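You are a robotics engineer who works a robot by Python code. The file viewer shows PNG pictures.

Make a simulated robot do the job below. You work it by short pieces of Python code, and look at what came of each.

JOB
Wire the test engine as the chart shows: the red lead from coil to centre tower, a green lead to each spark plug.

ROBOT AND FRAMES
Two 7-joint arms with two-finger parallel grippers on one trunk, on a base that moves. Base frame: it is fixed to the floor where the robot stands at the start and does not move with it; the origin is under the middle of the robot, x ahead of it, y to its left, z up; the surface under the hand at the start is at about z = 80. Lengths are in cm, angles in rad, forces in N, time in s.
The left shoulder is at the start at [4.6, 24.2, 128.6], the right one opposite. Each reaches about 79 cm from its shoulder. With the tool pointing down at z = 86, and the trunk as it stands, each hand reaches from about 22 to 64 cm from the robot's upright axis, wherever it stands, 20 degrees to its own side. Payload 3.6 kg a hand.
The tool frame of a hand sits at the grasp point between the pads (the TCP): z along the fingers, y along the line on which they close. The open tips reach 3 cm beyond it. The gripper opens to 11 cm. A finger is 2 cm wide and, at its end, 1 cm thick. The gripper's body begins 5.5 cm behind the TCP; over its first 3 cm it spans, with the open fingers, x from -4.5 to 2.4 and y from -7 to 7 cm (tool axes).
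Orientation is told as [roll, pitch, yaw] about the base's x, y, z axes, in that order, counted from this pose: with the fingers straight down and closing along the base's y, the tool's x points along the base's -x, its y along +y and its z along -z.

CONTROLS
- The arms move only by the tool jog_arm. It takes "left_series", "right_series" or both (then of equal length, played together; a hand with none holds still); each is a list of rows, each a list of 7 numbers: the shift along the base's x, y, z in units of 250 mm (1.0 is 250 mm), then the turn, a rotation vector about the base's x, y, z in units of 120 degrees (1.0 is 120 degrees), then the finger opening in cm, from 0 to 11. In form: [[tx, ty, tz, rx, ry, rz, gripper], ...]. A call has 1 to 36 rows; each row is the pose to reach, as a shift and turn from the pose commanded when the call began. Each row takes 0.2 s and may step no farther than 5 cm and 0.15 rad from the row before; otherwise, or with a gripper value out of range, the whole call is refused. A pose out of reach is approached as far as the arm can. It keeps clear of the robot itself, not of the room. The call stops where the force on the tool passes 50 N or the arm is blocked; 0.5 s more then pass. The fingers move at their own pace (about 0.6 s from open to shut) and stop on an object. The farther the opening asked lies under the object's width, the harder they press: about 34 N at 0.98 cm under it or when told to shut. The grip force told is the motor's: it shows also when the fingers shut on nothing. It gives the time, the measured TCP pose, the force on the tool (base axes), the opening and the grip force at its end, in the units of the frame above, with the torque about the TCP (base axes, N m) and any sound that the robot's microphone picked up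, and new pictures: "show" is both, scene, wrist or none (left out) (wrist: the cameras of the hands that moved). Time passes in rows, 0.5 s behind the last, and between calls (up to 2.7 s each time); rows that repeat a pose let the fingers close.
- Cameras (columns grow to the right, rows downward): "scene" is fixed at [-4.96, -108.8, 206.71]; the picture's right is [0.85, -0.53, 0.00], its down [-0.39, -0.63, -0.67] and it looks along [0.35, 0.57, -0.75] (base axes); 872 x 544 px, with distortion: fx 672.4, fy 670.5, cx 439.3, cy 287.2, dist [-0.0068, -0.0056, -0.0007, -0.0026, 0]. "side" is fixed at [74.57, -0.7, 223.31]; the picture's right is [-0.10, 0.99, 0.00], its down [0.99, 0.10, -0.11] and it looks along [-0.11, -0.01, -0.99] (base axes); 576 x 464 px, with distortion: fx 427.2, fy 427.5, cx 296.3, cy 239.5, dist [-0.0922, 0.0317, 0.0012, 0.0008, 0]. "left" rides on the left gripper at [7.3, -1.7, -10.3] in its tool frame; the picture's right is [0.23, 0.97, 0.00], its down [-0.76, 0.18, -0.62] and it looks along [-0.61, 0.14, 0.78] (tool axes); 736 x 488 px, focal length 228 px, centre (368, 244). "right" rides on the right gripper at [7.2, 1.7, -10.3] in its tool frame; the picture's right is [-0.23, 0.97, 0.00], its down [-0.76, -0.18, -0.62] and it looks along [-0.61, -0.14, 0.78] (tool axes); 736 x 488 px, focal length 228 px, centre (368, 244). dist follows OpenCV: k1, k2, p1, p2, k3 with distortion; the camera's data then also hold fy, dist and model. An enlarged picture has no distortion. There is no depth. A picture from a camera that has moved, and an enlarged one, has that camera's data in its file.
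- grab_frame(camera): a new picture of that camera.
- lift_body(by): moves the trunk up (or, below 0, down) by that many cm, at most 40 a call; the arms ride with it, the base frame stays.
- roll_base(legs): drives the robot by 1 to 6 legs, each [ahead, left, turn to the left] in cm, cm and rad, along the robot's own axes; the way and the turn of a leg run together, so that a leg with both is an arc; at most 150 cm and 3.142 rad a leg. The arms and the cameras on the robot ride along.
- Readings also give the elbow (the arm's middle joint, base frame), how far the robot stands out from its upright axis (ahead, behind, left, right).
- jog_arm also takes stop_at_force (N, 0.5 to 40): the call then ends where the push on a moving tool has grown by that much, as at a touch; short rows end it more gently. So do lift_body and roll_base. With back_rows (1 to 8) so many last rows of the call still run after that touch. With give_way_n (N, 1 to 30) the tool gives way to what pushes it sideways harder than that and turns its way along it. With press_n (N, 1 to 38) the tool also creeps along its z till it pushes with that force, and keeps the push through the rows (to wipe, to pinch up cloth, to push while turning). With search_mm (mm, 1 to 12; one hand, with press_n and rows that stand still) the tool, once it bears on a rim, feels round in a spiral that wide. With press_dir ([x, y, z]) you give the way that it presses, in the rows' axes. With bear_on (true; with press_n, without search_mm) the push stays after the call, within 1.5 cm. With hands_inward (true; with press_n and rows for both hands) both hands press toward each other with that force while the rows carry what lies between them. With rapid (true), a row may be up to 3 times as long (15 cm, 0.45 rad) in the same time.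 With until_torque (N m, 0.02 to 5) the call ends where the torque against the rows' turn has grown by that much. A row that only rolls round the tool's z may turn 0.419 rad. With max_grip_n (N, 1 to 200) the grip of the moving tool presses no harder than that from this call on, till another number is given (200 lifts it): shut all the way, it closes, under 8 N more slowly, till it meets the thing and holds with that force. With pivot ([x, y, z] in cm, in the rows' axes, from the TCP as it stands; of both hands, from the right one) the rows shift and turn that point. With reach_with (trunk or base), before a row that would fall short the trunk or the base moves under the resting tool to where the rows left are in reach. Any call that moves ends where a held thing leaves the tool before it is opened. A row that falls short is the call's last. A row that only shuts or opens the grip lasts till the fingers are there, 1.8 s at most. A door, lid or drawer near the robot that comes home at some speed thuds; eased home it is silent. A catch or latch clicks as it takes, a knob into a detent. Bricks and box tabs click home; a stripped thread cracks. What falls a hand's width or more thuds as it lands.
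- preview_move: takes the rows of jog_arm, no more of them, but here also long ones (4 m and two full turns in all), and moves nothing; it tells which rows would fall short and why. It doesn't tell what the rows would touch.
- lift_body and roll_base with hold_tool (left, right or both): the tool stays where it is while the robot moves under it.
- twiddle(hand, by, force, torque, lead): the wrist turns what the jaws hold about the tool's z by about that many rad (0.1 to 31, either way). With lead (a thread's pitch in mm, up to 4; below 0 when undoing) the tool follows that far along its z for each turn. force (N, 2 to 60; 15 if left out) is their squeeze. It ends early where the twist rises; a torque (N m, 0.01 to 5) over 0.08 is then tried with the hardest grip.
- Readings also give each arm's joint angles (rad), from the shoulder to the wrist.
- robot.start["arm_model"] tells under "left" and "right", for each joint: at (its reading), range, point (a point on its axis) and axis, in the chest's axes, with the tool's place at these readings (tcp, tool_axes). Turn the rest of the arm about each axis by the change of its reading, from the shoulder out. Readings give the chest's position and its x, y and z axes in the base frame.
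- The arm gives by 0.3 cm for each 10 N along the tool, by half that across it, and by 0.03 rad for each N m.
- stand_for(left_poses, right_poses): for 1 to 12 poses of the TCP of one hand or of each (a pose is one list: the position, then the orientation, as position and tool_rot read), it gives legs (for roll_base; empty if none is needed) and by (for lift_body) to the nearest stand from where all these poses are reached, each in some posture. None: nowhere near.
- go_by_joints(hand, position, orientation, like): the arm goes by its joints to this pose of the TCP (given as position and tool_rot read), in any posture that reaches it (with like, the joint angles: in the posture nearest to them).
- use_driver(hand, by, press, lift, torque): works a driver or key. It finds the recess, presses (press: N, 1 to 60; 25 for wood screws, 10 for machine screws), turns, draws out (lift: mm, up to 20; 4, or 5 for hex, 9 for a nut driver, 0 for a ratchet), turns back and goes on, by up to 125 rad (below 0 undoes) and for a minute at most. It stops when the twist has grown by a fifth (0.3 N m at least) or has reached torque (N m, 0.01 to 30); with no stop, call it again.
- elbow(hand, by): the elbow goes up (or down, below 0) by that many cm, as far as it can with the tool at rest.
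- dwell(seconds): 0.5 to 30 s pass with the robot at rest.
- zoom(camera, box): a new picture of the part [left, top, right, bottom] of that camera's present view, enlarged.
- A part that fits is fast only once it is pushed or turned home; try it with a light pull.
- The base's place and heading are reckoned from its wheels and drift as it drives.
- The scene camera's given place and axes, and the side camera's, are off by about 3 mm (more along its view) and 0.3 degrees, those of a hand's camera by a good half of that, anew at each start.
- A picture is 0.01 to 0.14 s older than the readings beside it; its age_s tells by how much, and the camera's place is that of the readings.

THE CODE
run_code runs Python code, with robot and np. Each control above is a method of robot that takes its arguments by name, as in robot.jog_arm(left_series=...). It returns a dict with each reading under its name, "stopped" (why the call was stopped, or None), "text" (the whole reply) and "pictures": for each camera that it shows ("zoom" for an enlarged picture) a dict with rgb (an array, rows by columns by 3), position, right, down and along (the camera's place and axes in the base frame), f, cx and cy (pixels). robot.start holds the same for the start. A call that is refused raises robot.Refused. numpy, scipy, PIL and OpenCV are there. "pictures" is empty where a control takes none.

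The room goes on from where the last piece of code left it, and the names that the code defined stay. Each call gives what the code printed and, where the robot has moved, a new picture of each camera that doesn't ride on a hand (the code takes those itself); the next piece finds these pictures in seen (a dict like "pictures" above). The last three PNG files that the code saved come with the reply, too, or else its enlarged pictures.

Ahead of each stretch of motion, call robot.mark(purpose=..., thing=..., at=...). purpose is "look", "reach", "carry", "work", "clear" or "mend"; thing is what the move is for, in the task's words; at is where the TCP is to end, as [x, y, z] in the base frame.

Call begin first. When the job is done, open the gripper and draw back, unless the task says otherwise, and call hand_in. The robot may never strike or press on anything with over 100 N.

Request:
begin()

```text
The code runs in /workdir/runs/start0.
clock: 0.0
left_position: [46.53, 11.51, 132.38]
left_tool_rot: [0.0, 0.001, 0.002]
left_force: [-0.5, 0.2, 0.1]
left_torque: [0.03, 0.01, 0.01]
left_grip_width: 10.99
left_gripper_force: 0.0
left_joint angles: [2.253, 0.412, -1.745, 1.419, 2.857, -2.152, 1.752]
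left_elbow: [29.24, 34.06, 145.24]
right_position: [45.38, -31.73, 117.59]
right_tool_rot: [0.0, 0.0, 0.0]
right_force: [-0.2, 0.7, 0.0]
right_torque: [0.0, -0.02, 0.02]
right_grip_width: 10.99
right_gripper_force: 0.1
right_joint angles: [2.114, 1.0, -1.937, 1.784, -1.925, 1.888, -3.011]
right_elbow: [22.26, -49.26, 136.35]
trunk travel left (down, up): [-40.1, 36.2]
robot x, y, heading: [-0.25, -0.27, 0.002]
stands out: [52.1, 27.0, 41.1, 56.3]
chest position: [2.75, -0.15, 128.72]
chest axes: [[0.9973, 0.0, -0.0729], [0.0, 1.0, 0.0001], [0.0729, -0.0001, 0.9973]]
at 0 s; pictures: scene, side
```

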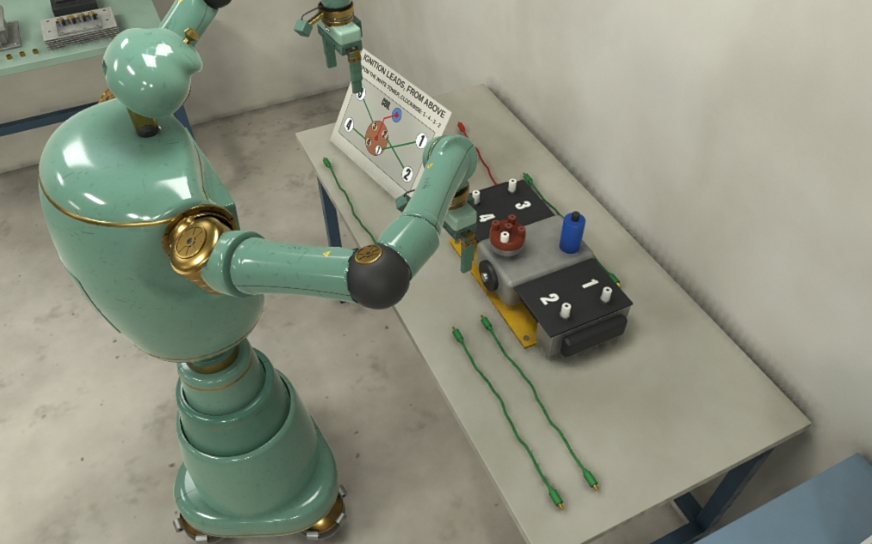

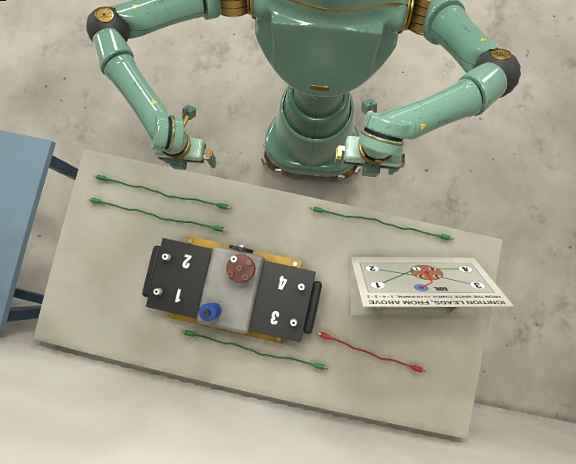

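```python
from PIL import Image
def save(p,name,s=1):
    im=Image.fromarray(np.asarray(p['rgb']).astype(np.uint8))
    if s!=1: im=im.resize((int(im.width*s),int(im.height*s)),Image.LANCZOS)
    im.save(name)
z1=robot.zoom(camera="scene",box=[320,40,470,210])['pictures']['zoom']
z2=robot.zoom(camera="scene",box=[440,160,650,370])['pictures']['zoom']
z3=robot.zoom(camera="side",box=[135,220,335,360])['pictures']['zoom']
for i,z in enumerate([z1,z2,z3]):
    save(z,f'z{i}.png'); print({k:(v if k!='rgb' else v.shape) for k,v in z.items()})
print(robot.start.keys()); print(robot.start['arm_model'])
print({c:{k:(v if k!='rgb' else v.shape) for k,v in z.items()} for c,z in robot.start['pictures'].items()})
```

```text
{'position': array([  -4.96, -108.8 ,  206.71]), 'right': array([ 0.8506, -0.5257,  0.    ]), 'down': array([-0.392 , -0.6342, -0.6664]), 'along': array([ 0.3504,  0.5669, -0.7456]), 'f': 2147.4, 'cx': 576.6, 'cy': 792.0, 'age_s': 0.03, 'rgb': (545, 872, 3)}
{'position': array([  -4.96, -108.8 ,  206.71]), 'right': array([ 0.8506, -0.5257,  0.    ]), 'down': array([-0.392 , -0.6342, -0.6664]), 'along': array([ 0.3504,  0.5669, -0.7456]), 'f': 1736.0, 'cx': 162.0, 'cy': 329.9, 'age_s': 0.03, 'rgb': (545, 872, 3)}
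{'position': array([ 74.57,  -0.7 , 223.31]), 'right': array([-0.1048,  0.9945,  0.    ]), 'down': array([ 0.9888,  0.1042, -0.1069]), 'along': array([-0.1063, -0.0112, -0.9943]), 'f': 1209.0, 'cx': 465.7, 'cy': 84.8, 'age_s': 0.037, 'rgb': (461, 576, 3)}
dict_keys(['stopped', 'text', 'clock', 'left_position', 'left_tool_rot', 'left_force', 'left_torque', 'left_grip_width', 'left_gripper_force', 'left_joint angles', 'left_elbow', 'right_position', 'right_tool_rot', 'right_force', 'right_torque', 'right_grip_width', 'right_gripper_force', 'right_joint angles', 'right_elbow', 'trunk travel left (down, up)', 'robot x, y, heading', 'stands out', 'chest position', 'chest axes', 'pictures', 'arm_model'])
{'left': {'at': [2.25305, 0.41172, -1.74463, 1.4193, 2.85693, -2.15234, 1.75179], 'range': [[-1.15192, 2.96706], [-0.40143, 2.56563], [-2.56563, 2.56563], [0.03491, 2.51327], [-2.86234, 2.86234], [-2.86234, 2.86234], [-3.00197, 3.00197]], 'point': [[1.94, 17.38, 0.02], [1.94, 24.18, 0.02], [8.59, 27.93, 5.43], [25.33, 34.04, 18.39], [31.97, 27.92, 21.86], [42.1, 11.63, 25.78], [42.5, 11.63, 20.3]], 'axis': [[0.0, -1.0, 0.0001], [-0.6309, 0.0001, 0.7759], [-0.7111, -0.4002, -0.5781], [0.5677, 0.1584, -0.8079], [-0.5175, 0.8319, -0.2006], [-0.8863, 0.1551, 0.4364], [-0.0732, 0.0005, 0.9973]], 'slides': [False, False, False, False, False, False, False], 'tcp': [43.49, 11.62, 6.83], 'tool_axes': [[-0.9973, -0.0011, -0.0732], [-0.001, 1.0, -0.0006], [0.0732, -0.0005, -0.9973]]}, 'right': {'at': [2.11307, 0.9999, -1.93697, 1.78425, -1.92597, 1.88827, -3.00999], 'range': [[-1.15192, 2.96706], [-0.40143, 2.56563], [-2.56563, 2.56563], [0.03491, 2.51327], [-2.86234, 2.86234], [-2.86234, 2.86234], [-3.00197, 3.00197]], 'point': [[1.94, -17.35, 0.02], [1.94, -24.16, 0.03], [6.27, -32.03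, 2.64], [18.87, -48.94, 9.03], [27.54, -44.84, 10.23], [42.04, -31.69, 10.97], [42.44, -31.69, 5.49]], 'axis': [[0.0, -1.0, 0.0001], [0.5165, -0.0001, -0.8563], [0.4627, -0.8414, 0.2792], [-0.2243, 0.1936, 0.9551], [0.7402, 0.6713, 0.0378], [-0.0769, 0.8583, -0.5073], [0.0728, -0.0002, -0.9974]], 'slides': [False, False, False, False, False, False, False], 'tcp': [43.42, -31.69, -7.98], 'tool_axes': [[-0.9973, 0.0001, -0.0728], [0.0001, 1.0, -0.0002], [0.0728, -0.0002, -0.9974]]}}
{'scene': {'position': array([  -4.96, -108.8 ,  206.71]), 'right': array([ 0.8506, -0.5257,  0.    ]), 'down': array([-0.392 , -0.6342, -0.6664]), 'along': array([ 0.3504,  0.5669, -0.7456]), 'f': 672.4, 'cx': 439.3, 'cy': 287.2, 'fy': 670.5, 'dist': array([-0.0068, -0.0056, -0.0007, -0.0026,  0.    ]), 'model': 'radial', 'age_s': 0.03, 'rgb': (544, 872, 3)}, 'right': {'position': array([ 38.17, -29.98, 127.92]), 'right': array([ 0.2276,  0.9737, -0.0012]), 'down': array([ 0.7631, -0.1776,  0.6214]), 'along': array([ 0.6049, -0.1424, -0.7836]), 'f': 227.8, 'cx': 368.0, 'cy': 244.0, 'age_s': 0.052, 'rgb': (488, 736, 3)}, 'left': {'position': array([ 39.46,   9.83, 142.77]), 'right': array([-2.279e-01,  9.737e-01, -9.000e-04]), 'down': array([0.7613, 0.1788, 0.6233]), 'along': array([ 0.6071,  0.1414, -0.782 ]), 'f': 227.8, 'cx': 368.0, 'cy': 244.0, 'age_s': 0.034, 'rgb': (488, 736, 3)}, 'side': {'position': array([ 74.57,  -0.7 , 223.31]), 'right': array([-0.1048,  0.9945,  0.    ]), 'down': array([ 0.9888,  0.1042, -0.1069]), 'along': array([-0.1063, -0.0112, -0.9943]), 'f': 427.2, 'cx': 296.3, 'cy': 239.5, 'fy': 427.5, 'dist': array([-0.0922,  0.0317,  0.0012,  0.0008,  0.    ]), 'model': 'radial', 'age_s': 0.037, 'rgb': (464, 576, 3)}}
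at 0 s; pictures: z0.png, z1.png, z2.png
```

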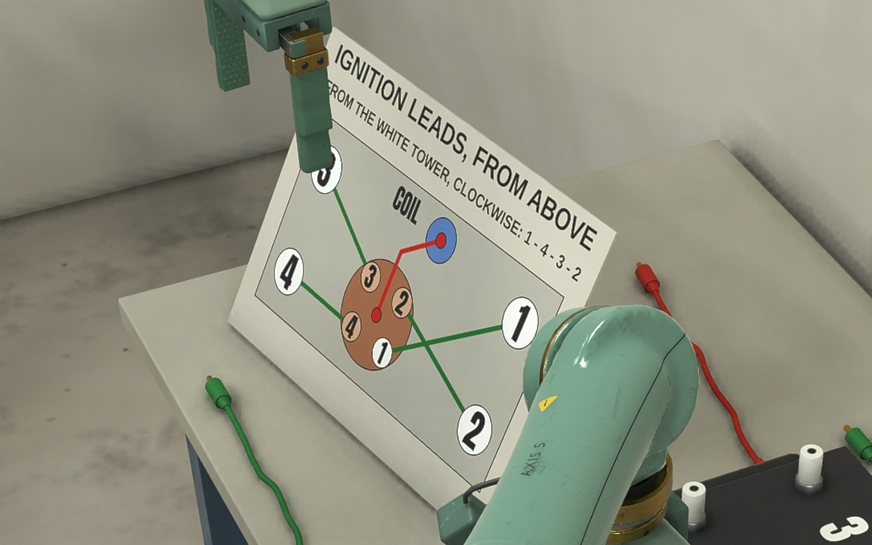

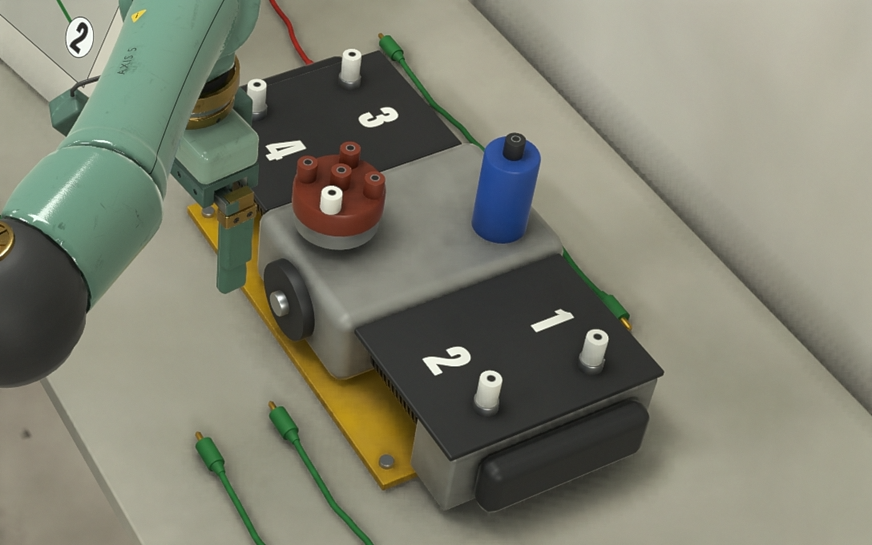

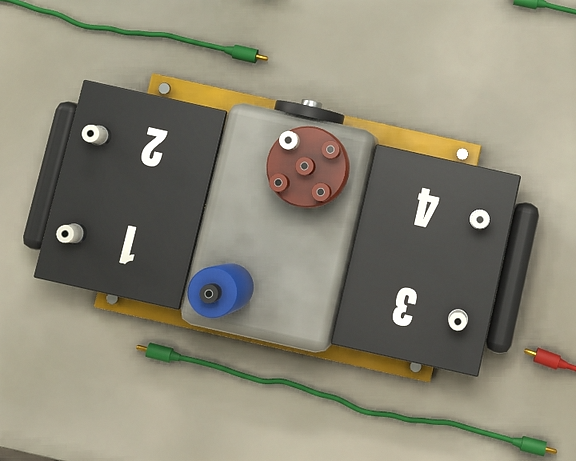

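```python
def zoom(cam,box):
    return robot.zoom(camera=cam,box=[int(b) for b in box])['pictures']['zoom']
a=zoom('side',[185,185,265,249]); save(a,'a.png',1.5)
b=zoom('scene',[425,295,525,357]); save(b,'b.png')
c=zoom('scene',[470,195,600,276]); save(c,'c.png')
for z in (a,b,c): print({k:(v if k!='rgb' else v.shape) for k,v in z.items() if k in('f','cx','cy','rgb')})
```

```text
{'f': 3039.0, 'cx': 798.8, 'cy': 391.7, 'rgb': (461, 576, 3)}
{'f': 5858.4, 'cx': 124.4, 'cy': -66.9, 'rgb': (545, 872, 3)}
{'f': 4497.2, 'cx': -205.6, 'cy': 619.4, 'rgb': (545, 872, 3)}
at 0 s; pictures: a.png, b.png, c.png
```

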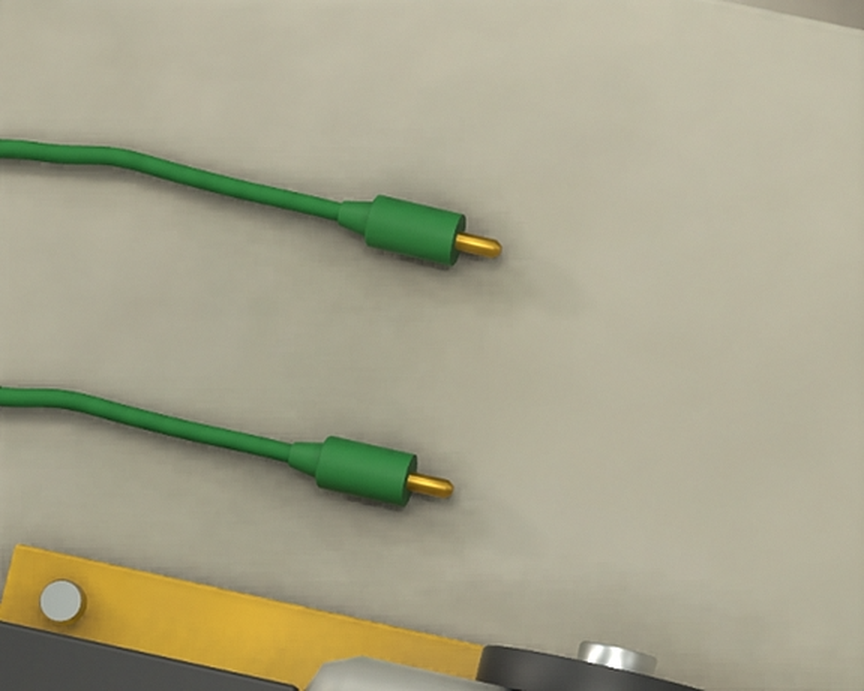

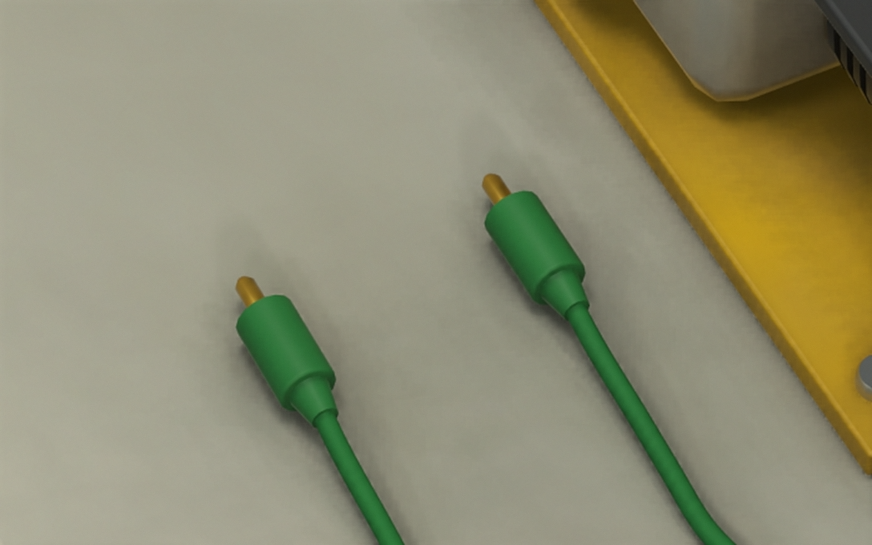

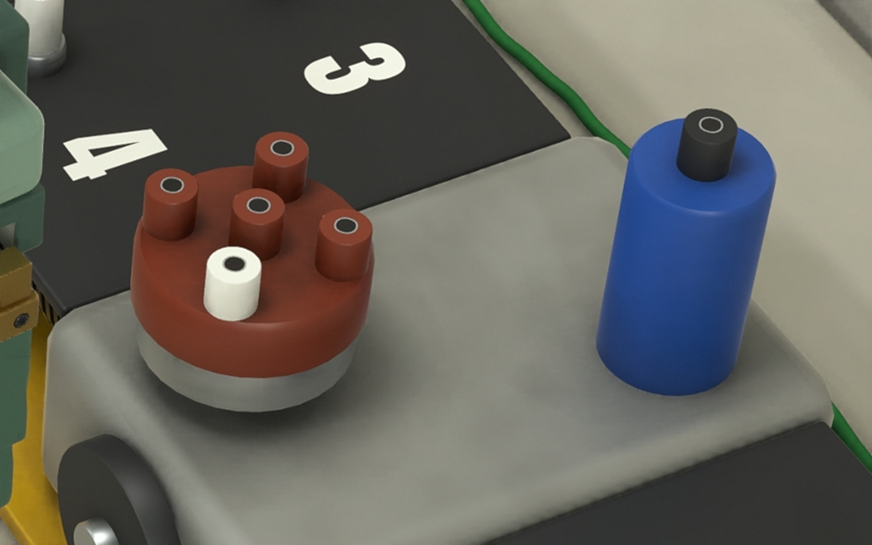

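```python
L0=robot.grab_frame(camera='left')['pictures']['left']; R0=robot.grab_frame(camera='right')['pictures']['right']
save(L0,'a.png',1.5); save(R0,'b.png',1.5)
d=zoom('side',[335,230,525,330]); save({'rgb':d['rgb'][::-1,::-1]},'c.png',1.5)
```

```text
at 0 s; pictures: a.png, b.png, c.png
```

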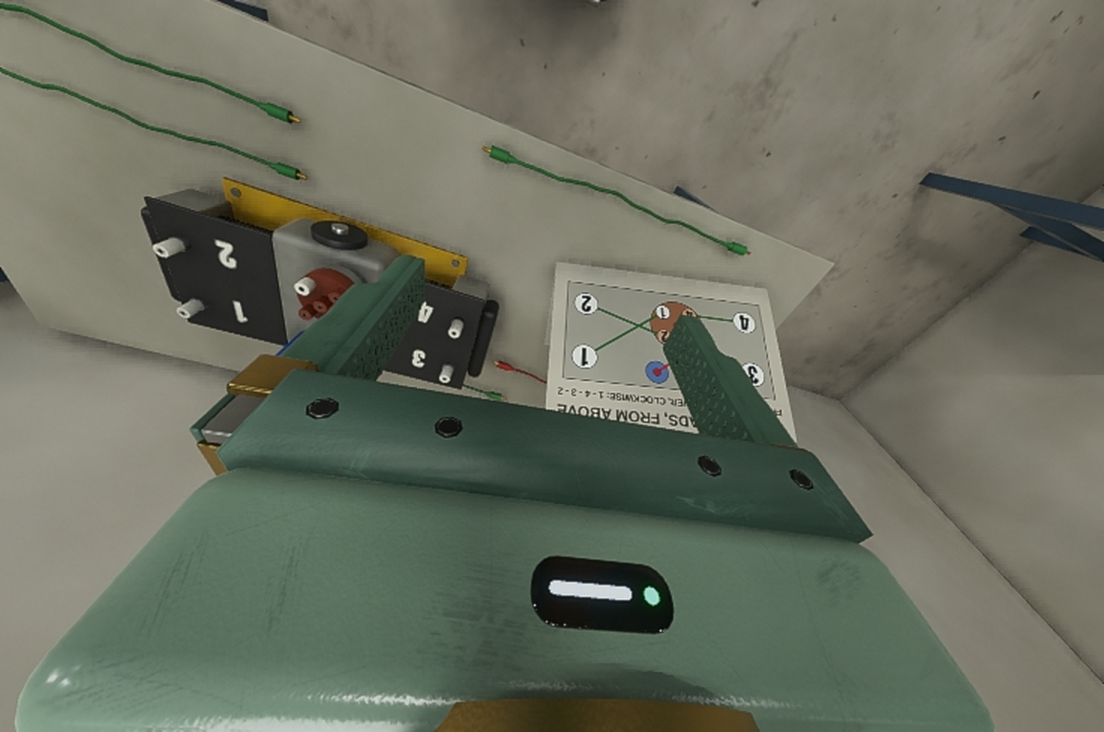

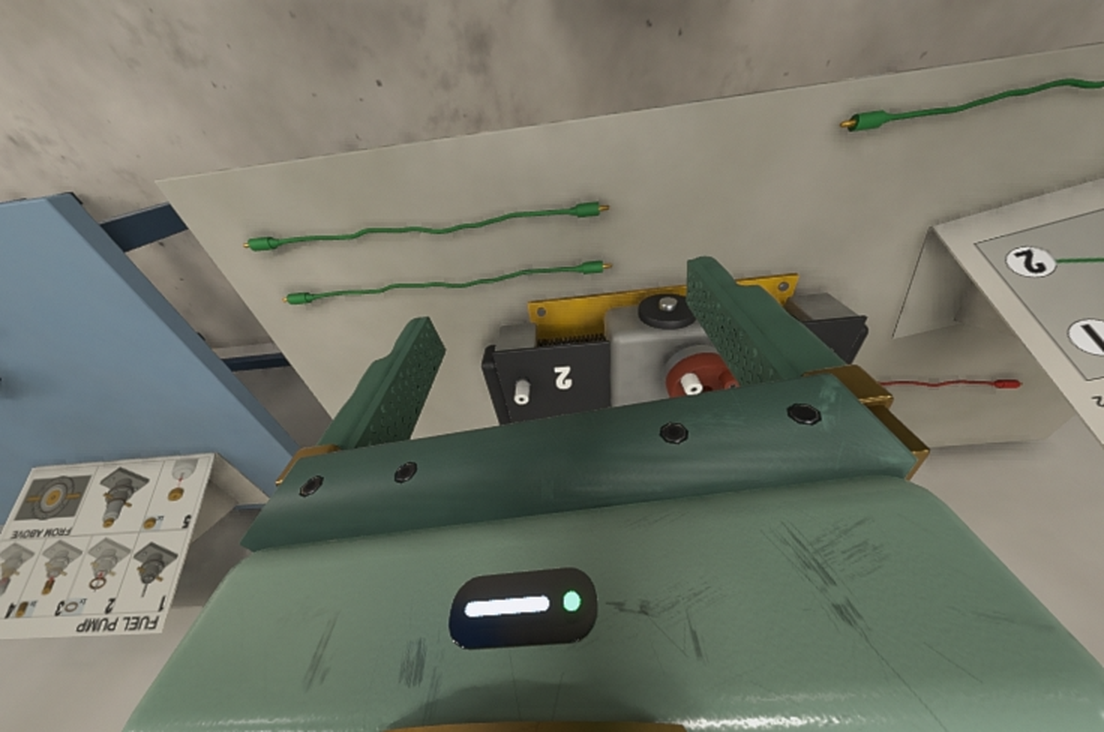

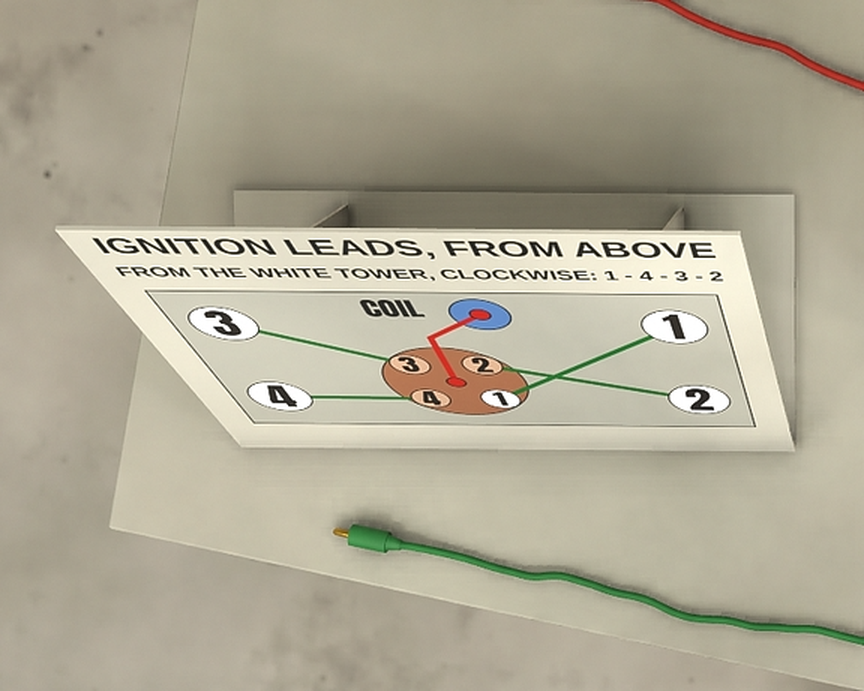

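```python
import cv2
from scipy.spatial.transform import Rotation as Rot
from scipy.optimize import least_squares
np.set_printoptions(precision=3,suppress=True,linewidth=160)
def ray(p,u,v):
    if 'dist' in p and p.get('dist') is not None:
        K=np.array([[p['f'],0,p['cx']],[0,p.get('fy',p['f']),p['cy']],[0,0,1]])
        x,y=cv2.undistortPoints(np.array([[[u,v]]],float),K,np.array(p['dist'],float))[0,0]
    else: x=(u-p['cx'])/p['f']; y=(v-p['cy'])/p['f']
    d=np.array(p['right'])*x+np.array(p['down'])*y+np.array(p['along'])
    return np.array(p['position'],float),d/np.linalg.norm(d)
def proj(p,X):
    d=np.array(X,float)-p['position']; z=d@p['along']; x=d@p['right']/z; y=d@p['down']/z
    if 'dist' in p:
        k1,k2,p1,p2,k3=p['dist']; r2=x*x+y*y; k=1+k1*r2+k2*r2*r2+k3*r2**3
        x,y=x*k+2*p1*x*y+p2*(r2+2*x*x), y*k+p1*(r2+2*y*y)+2*p2*x*y
    return np.stack([p['cx']+p['f']*x,p['cy']+p.get('fy',p['f'])*y],-1)
def tri(rays):
    A=np.zeros((3,3));b=np.zeros(3)
    for o,d in rays:
        M=np.eye(3)-np.outer(d,d);A+=M;b+=M@o
    X=np.linalg.solve(A,b)
    return X,[round(float(np.linalg.norm(np.cross(X-o,d))),2) for o,d in rays]
def onz(p,u,v,z):
    o,d=ray(p,u,v); return o+d*(z-o[2])/d[2]
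pts={'T1':((331,191.5),(288,140)),'T4':((307,161),(330,149)),'T3':((350,147),(320,191.5)),'T2':((375,177),(278,182.5)),'TC':((341,169),(304,166)),'coil':((515,138),(208,293.5)),
'P1':((597,335),(64,233.5)),'P2':((491,377),(89,133)),'P3':((351,53),(457,321)),'P4':((256,84),(479,219))}
S0={}
for k,(a_,b_) in pts.items():
    X,e=tri([ray(z2,*a_),ray(z3,*b_)]); S0[k]=X; print(k,X,e)
print(tri([ray(a,502/1.5,249/1.5),ray(b,241,277)]),tri([ray(a,454/1.5,490/1.5),ray(b,487,175)]))
print(tri([ray(a,339/1.5,211/1.5),ray(b,326,420)]),tri([ray(a,290/1.5,452/1.5),ray(b,577,311)]))
SC=robot.start['pictures']['scene']; SD=robot.start['pictures']['side']
for u,v in [(83,150),(35,343),(467,439),(501,239)]: print(onz(SD,u,v,80))
for n,(u,v) in {'A0':(231,207),'A1':(95,177),'B0':(227,230),'B1':(89,199),'C0':(311,208),'C1':(454,239),'D0':(182,332),'D1':(329,367),'R0':(319,333),'R1':(426,371)}.items(): print(n,onz(SD,u,v,80.8))
```

```text
T1 [ 68.543 -19.709  97.541] [0.33, 0.33]
T4 [ 69.01  -15.246  97.561] [0.34, 0.34]
T3 [ 73.504 -15.767  97.567] [0.33, 0.33]
T2 [ 73.062 -20.23   97.536] [0.3, 0.3]
TC [ 71.061 -17.737  97.532] [0.32, 0.32]
coil [ 84.787 -25.318 100.691] [0.36, 0.36]
P1 [ 80.833 -43.034  93.023] [0.28, 0.28]
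P2 [ 69.895 -41.896  92.96 ] [0.27, 0.27]
P3 [85.488 -0.187 92.795] [0.43, 0.43]
P4 [74.539  1.008 92.643] [0.41, 0.41]
(array([ 50.659, -25.33 ,  80.352]), [0.22, 0.22]) (array([ 58.469, -25.887,  80.351]), [0.25, 0.25])
(array([ 49.984, -30.646,  80.316]), [0.22, 0.22]) (array([ 57.828, -31.191,  80.404]), [0.23, 0.23])
[ 35.379 -80.993  80.   ]
[103.786 -87.269  80.   ]
[119.22  60.73  80.  ]
[51.655 67.69  80.   ]
A0 [ 50.629 -25.507  80.8  ]
A1 [ 44.857 -74.48   80.8  ]
B0 [ 58.577 -25.889  80.8  ]
B1 [ 52.786 -75.332  80.8  ]
C0 [48.156  1.519 80.8  ]
C1 [53.531 50.904 80.8  ]
D0 [ 93.916 -36.754  80.8  ]
D1 [99.938 12.733 80.8  ]
R0 [89.299  8.358 80.8  ]
R1 [98.153 44.758 80.8  ]
at 0 s; pictures: none, as the robot has not moved
```

```python
a=zoom('scene',[100,250,560,544]); save(a,'a.png',1.5)
b=zoom('side',[220,0,420,200]); save(b,'b.png',1.8)
c=zoom('scene',[380,125,520,280]); save(c,'c.png',1.5)
for z in (a,b,c): print({k:(v if k!='rgb' else v.shape) for k,v in z.items() if k in('f','cx','cy','rgb')})
print(robot.stand_for(right_poses=[[94.2,-34,83,0,0,1.45]])['text'])
print(robot.stand_for(left_poses=[[90,11,83,0,0,1.35]])['text'])
print(robot.stand_for(left_poses=[[99.6,10,83,0,0,1.35]])['text'])
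```

```text
{'f': 1239.3, 'cx': 636.5, 'cy': 68.7, 'rgb': (545, 872, 3)}
{'f': 944.2, 'cx': 233.7, 'cy': 548.1, 'rgb': (461, 576, 3)}
{'f': 2356.6, 'cx': 398.1, 'cy': 570.2, 'rgb': (545, 872, 3)}
legs: [[30.0, -15.0, 0.0], [0.0, 0.0, 0.524]]
by: -10.0
legs: [[22.5, 0.0, 0.0], [0.0, 0.0, -0.524]]
by: -20.0
legs: [[30.0, 0.0, 0.0], [0.0, 0.0, -1.047]]
by: -10.0
at 0 s; pictures: scene, side, a.png, b.png, c.png
```

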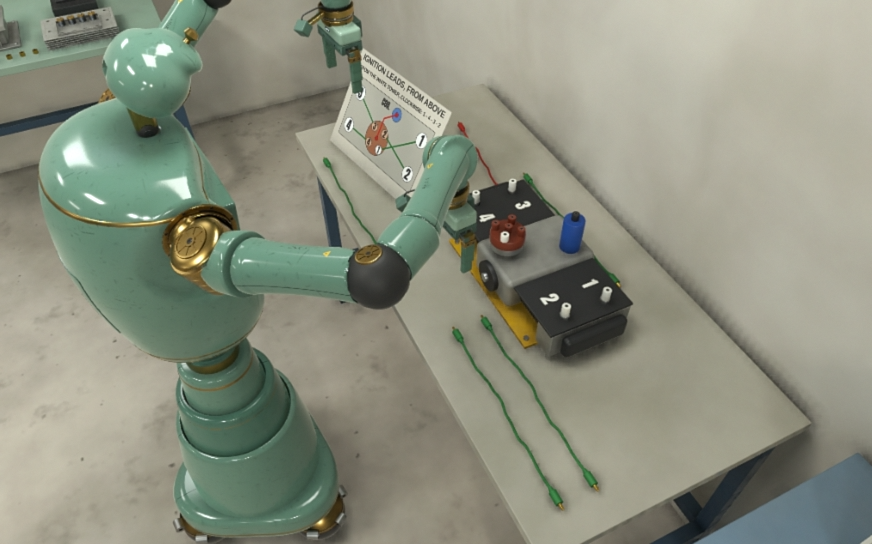

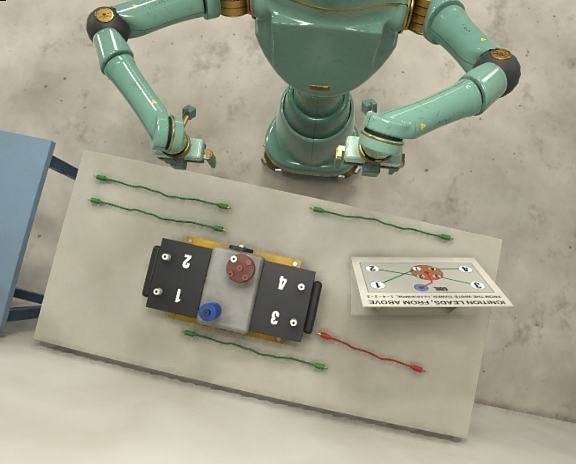

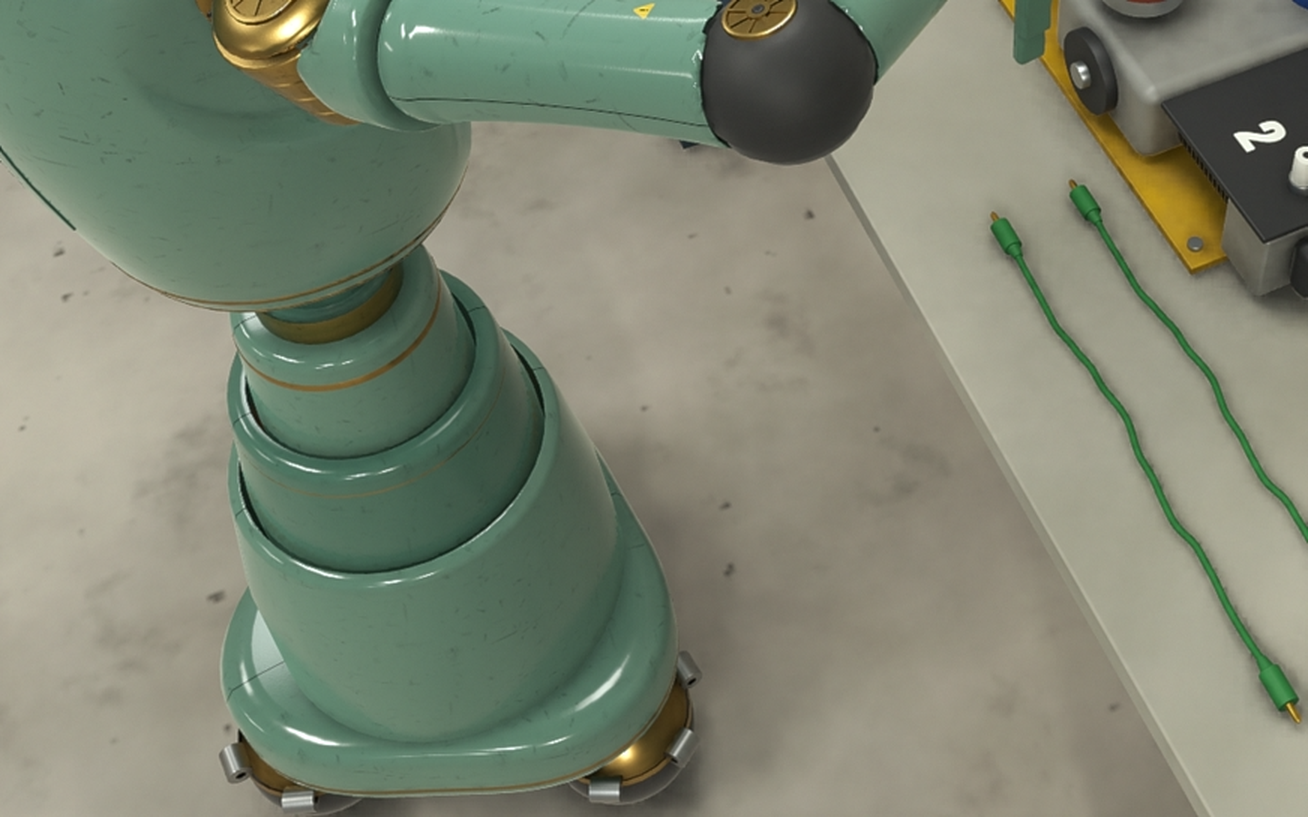

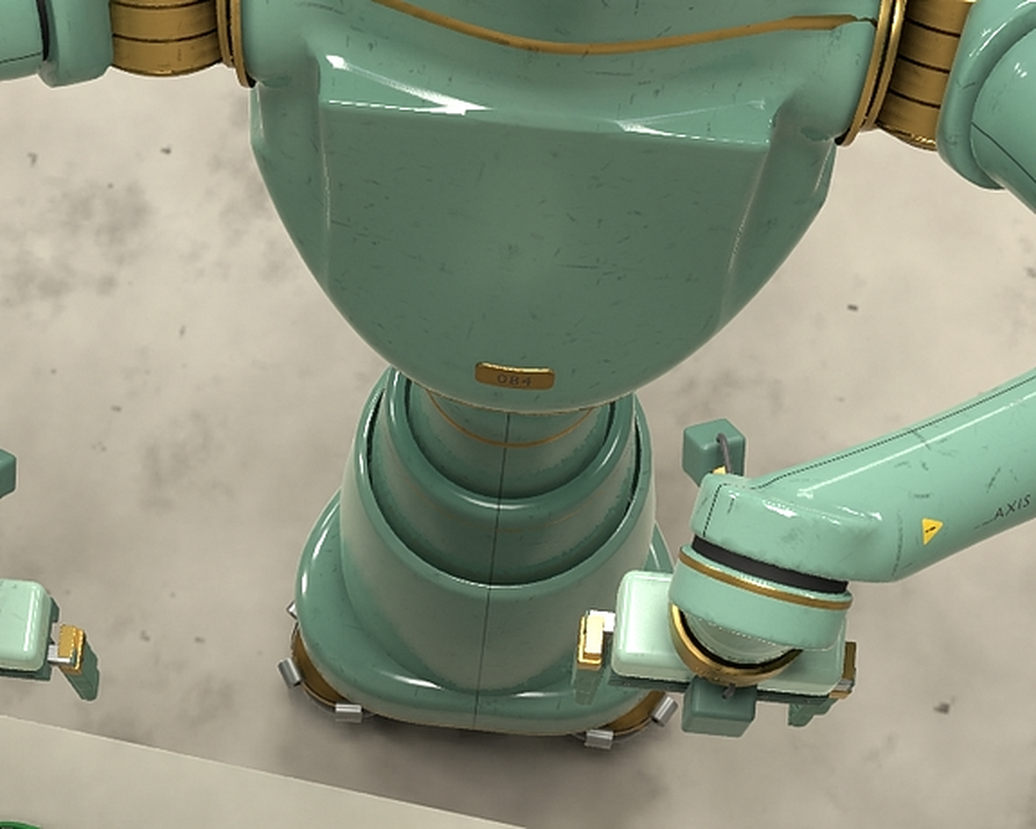

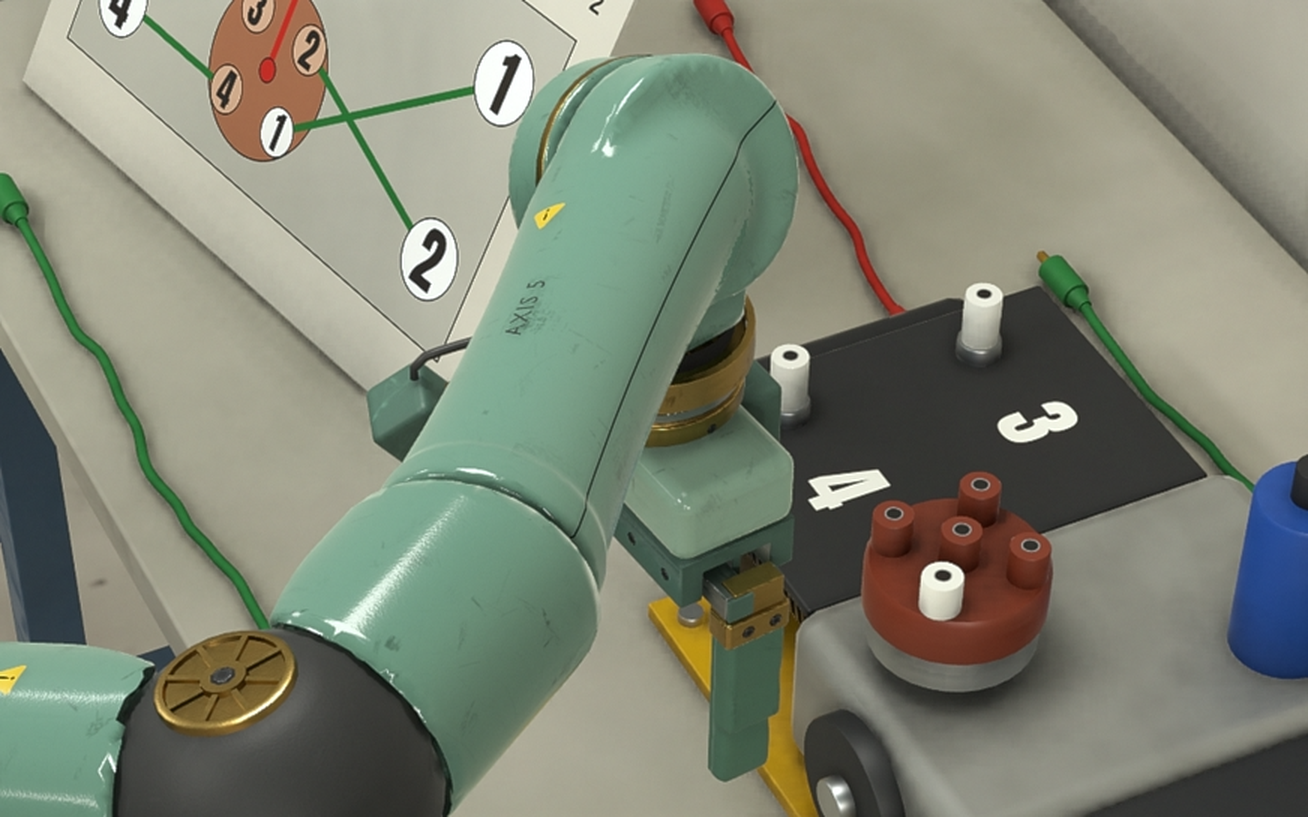

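```python
SZ={'scene':(872,544),'side':(576,464),'left':(736,488),'right':(736,488)}
def cam_now(c):
    return SC if c=='scene' else SD if c=='side' else robot.grab_frame(camera=c)['pictures'][c]
def zat(c,X,k=6,base=None):
    base=base or cam_now(c); u,v=proj(base,X); W,H=SZ[c]; w,h=W/k,H/k
    l=min(max(u-w/2,0),W-w); t=min(max(v-h/2,0),H-h)
    return zoom(c,[round(l),round(t),int(l+w),int(t+h)])
hR1=zat('scene',[45.4,-31.7,124],4); hR2=zat('side',[45.4,-31.7,124],6); hL1=zat('scene',[46.5,11.5,137],4); hL2=zat('side',[46.5,11.5,139],6)
save(hL1,'a.png',1.5); save(hL2,'b.png',2); save(hR2,'c.png',2)
```

```text
at 0 s; pictures: a.png, b.png, c.png
```

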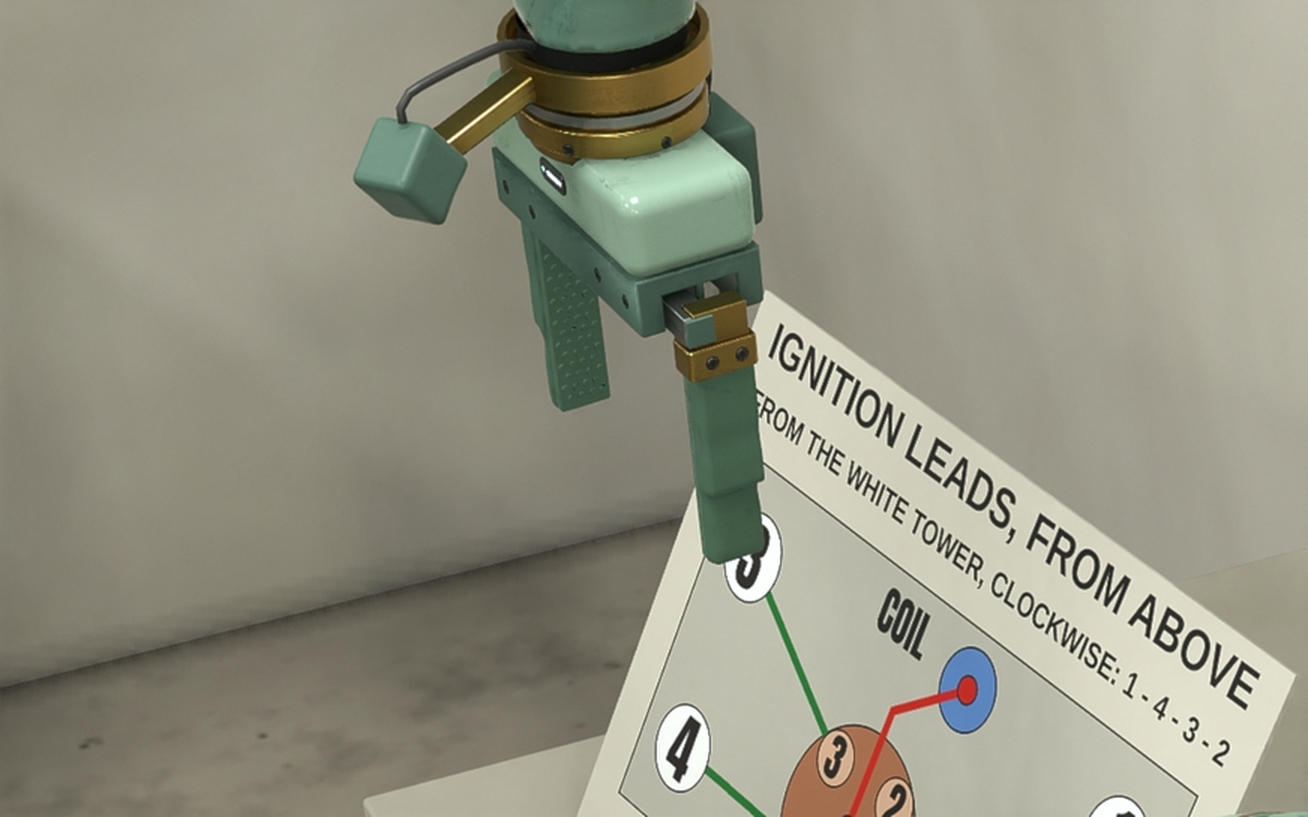

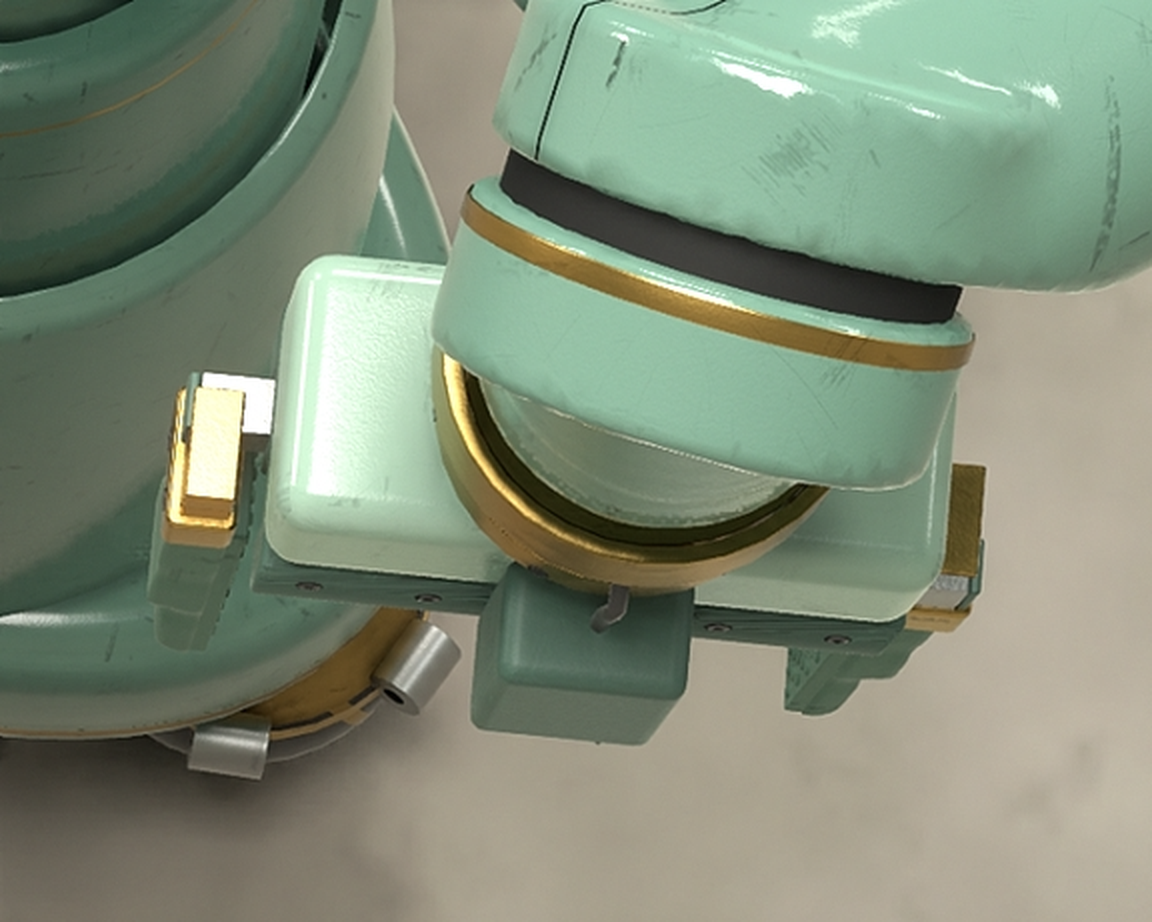

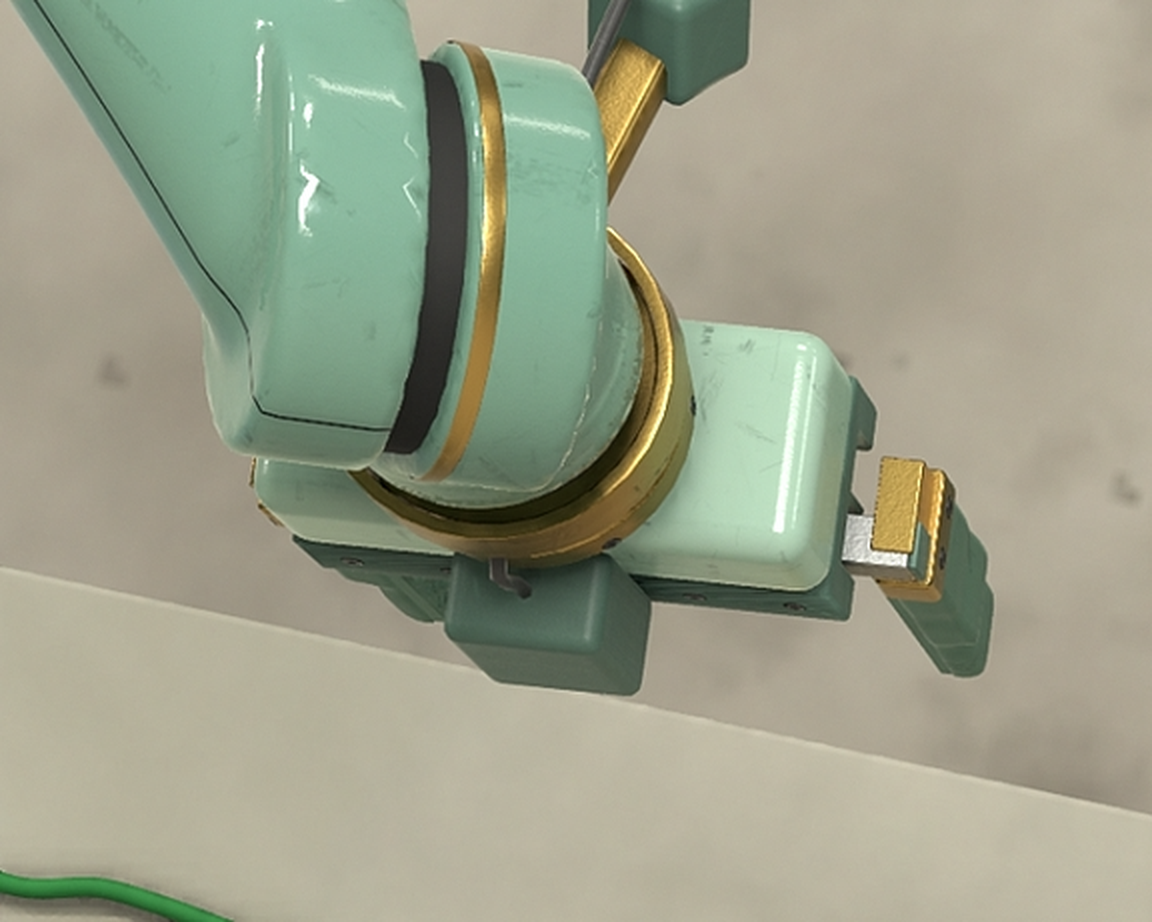

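```python
from scipy import ndimage as ndi
def crop(p,X,half_cm,N=200):
    uv=proj(p,X); dist=(np.array(X)-p['position'])@p['along']; h=half_cm*p['f']/dist
    s=N/(2*h); M=np.array([[s,0,N/2-s*uv[0]],[0,s,N/2-s*uv[1]]])
    return cv2.warpAffine(np.ascontiguousarray(p['rgb']).astype(np.uint8),M,(N,N),flags=cv2.INTER_CUBIC),M
def ortho(p,X,half,N=200,ax=((0,-1,0),(-1,0,0))):
    # picture resampled on the level plane through X; right=-y, down=-x
    g=(np.arange(N)-(N-1)/2)*2*half/N
    P=np.array(X)[None,None]+g[None,:,None]*np.array(ax[0],float)+g[:,None,None]*np.array(ax[1],float)
    uv=proj(p,P).astype(np.float32)
    return cv2.remap(np.ascontiguousarray(p['rgb']).astype(np.uint8),uv[...,0],uv[...,1],cv2.INTER_CUBIC),P
def montage(ims,cols,name,labels=None):
    ims=[i.copy() for i in ims]
    if labels:
        for i,l in zip(ims,labels): cv2.putText(i,l,(3,14),0,0.45,(255,0,255),1,cv2.LINE_AA)
    while len(ims)%cols: ims.append(ims[0]*0)
    Image.fromarray(np.vstack([np.hstack(ims[i:i+cols]) for i in range(0,len(ims),cols)])).save(name)
base0={'scene':SC,'side':SD,'left':L0,'right':R0}
ZS={}
ims=[];lab=[]
for c in base0:
    for k,X in S0.items():
        ZS[c,k]=zat(c,X,6,base0[c])
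        ims.append(ortho(ZS[c,k],X,2,140)[0]); lab.append(c+k)
montage(ims,10,'a.png',lab)
E0={'A0':(50.3,-28.3),'A1':(45.2,-71.7),'B0':(58.2,-28.7),'B1':(53.1,-72.5),'C0':(48.4,4.3),'C1':(53.2,48.1),'D0':(94.2,-34),'D1':(99.6,10),'R0':(90,11.1),'R1':(97.5,42)}
ims=[];lab=[]
for c in base0:
    for k,X in E0.items():
        X=np.r_[X,80.6]
        ZS[c,k]=zat(c,X,6,base0[c])
        ims.append(ortho(ZS[c,k],X,4,140)[0]); lab.append(c+k)
montage(ims,10,'b.png',lab)
```

```text
at 0 s; pictures: a.png, b.png
```

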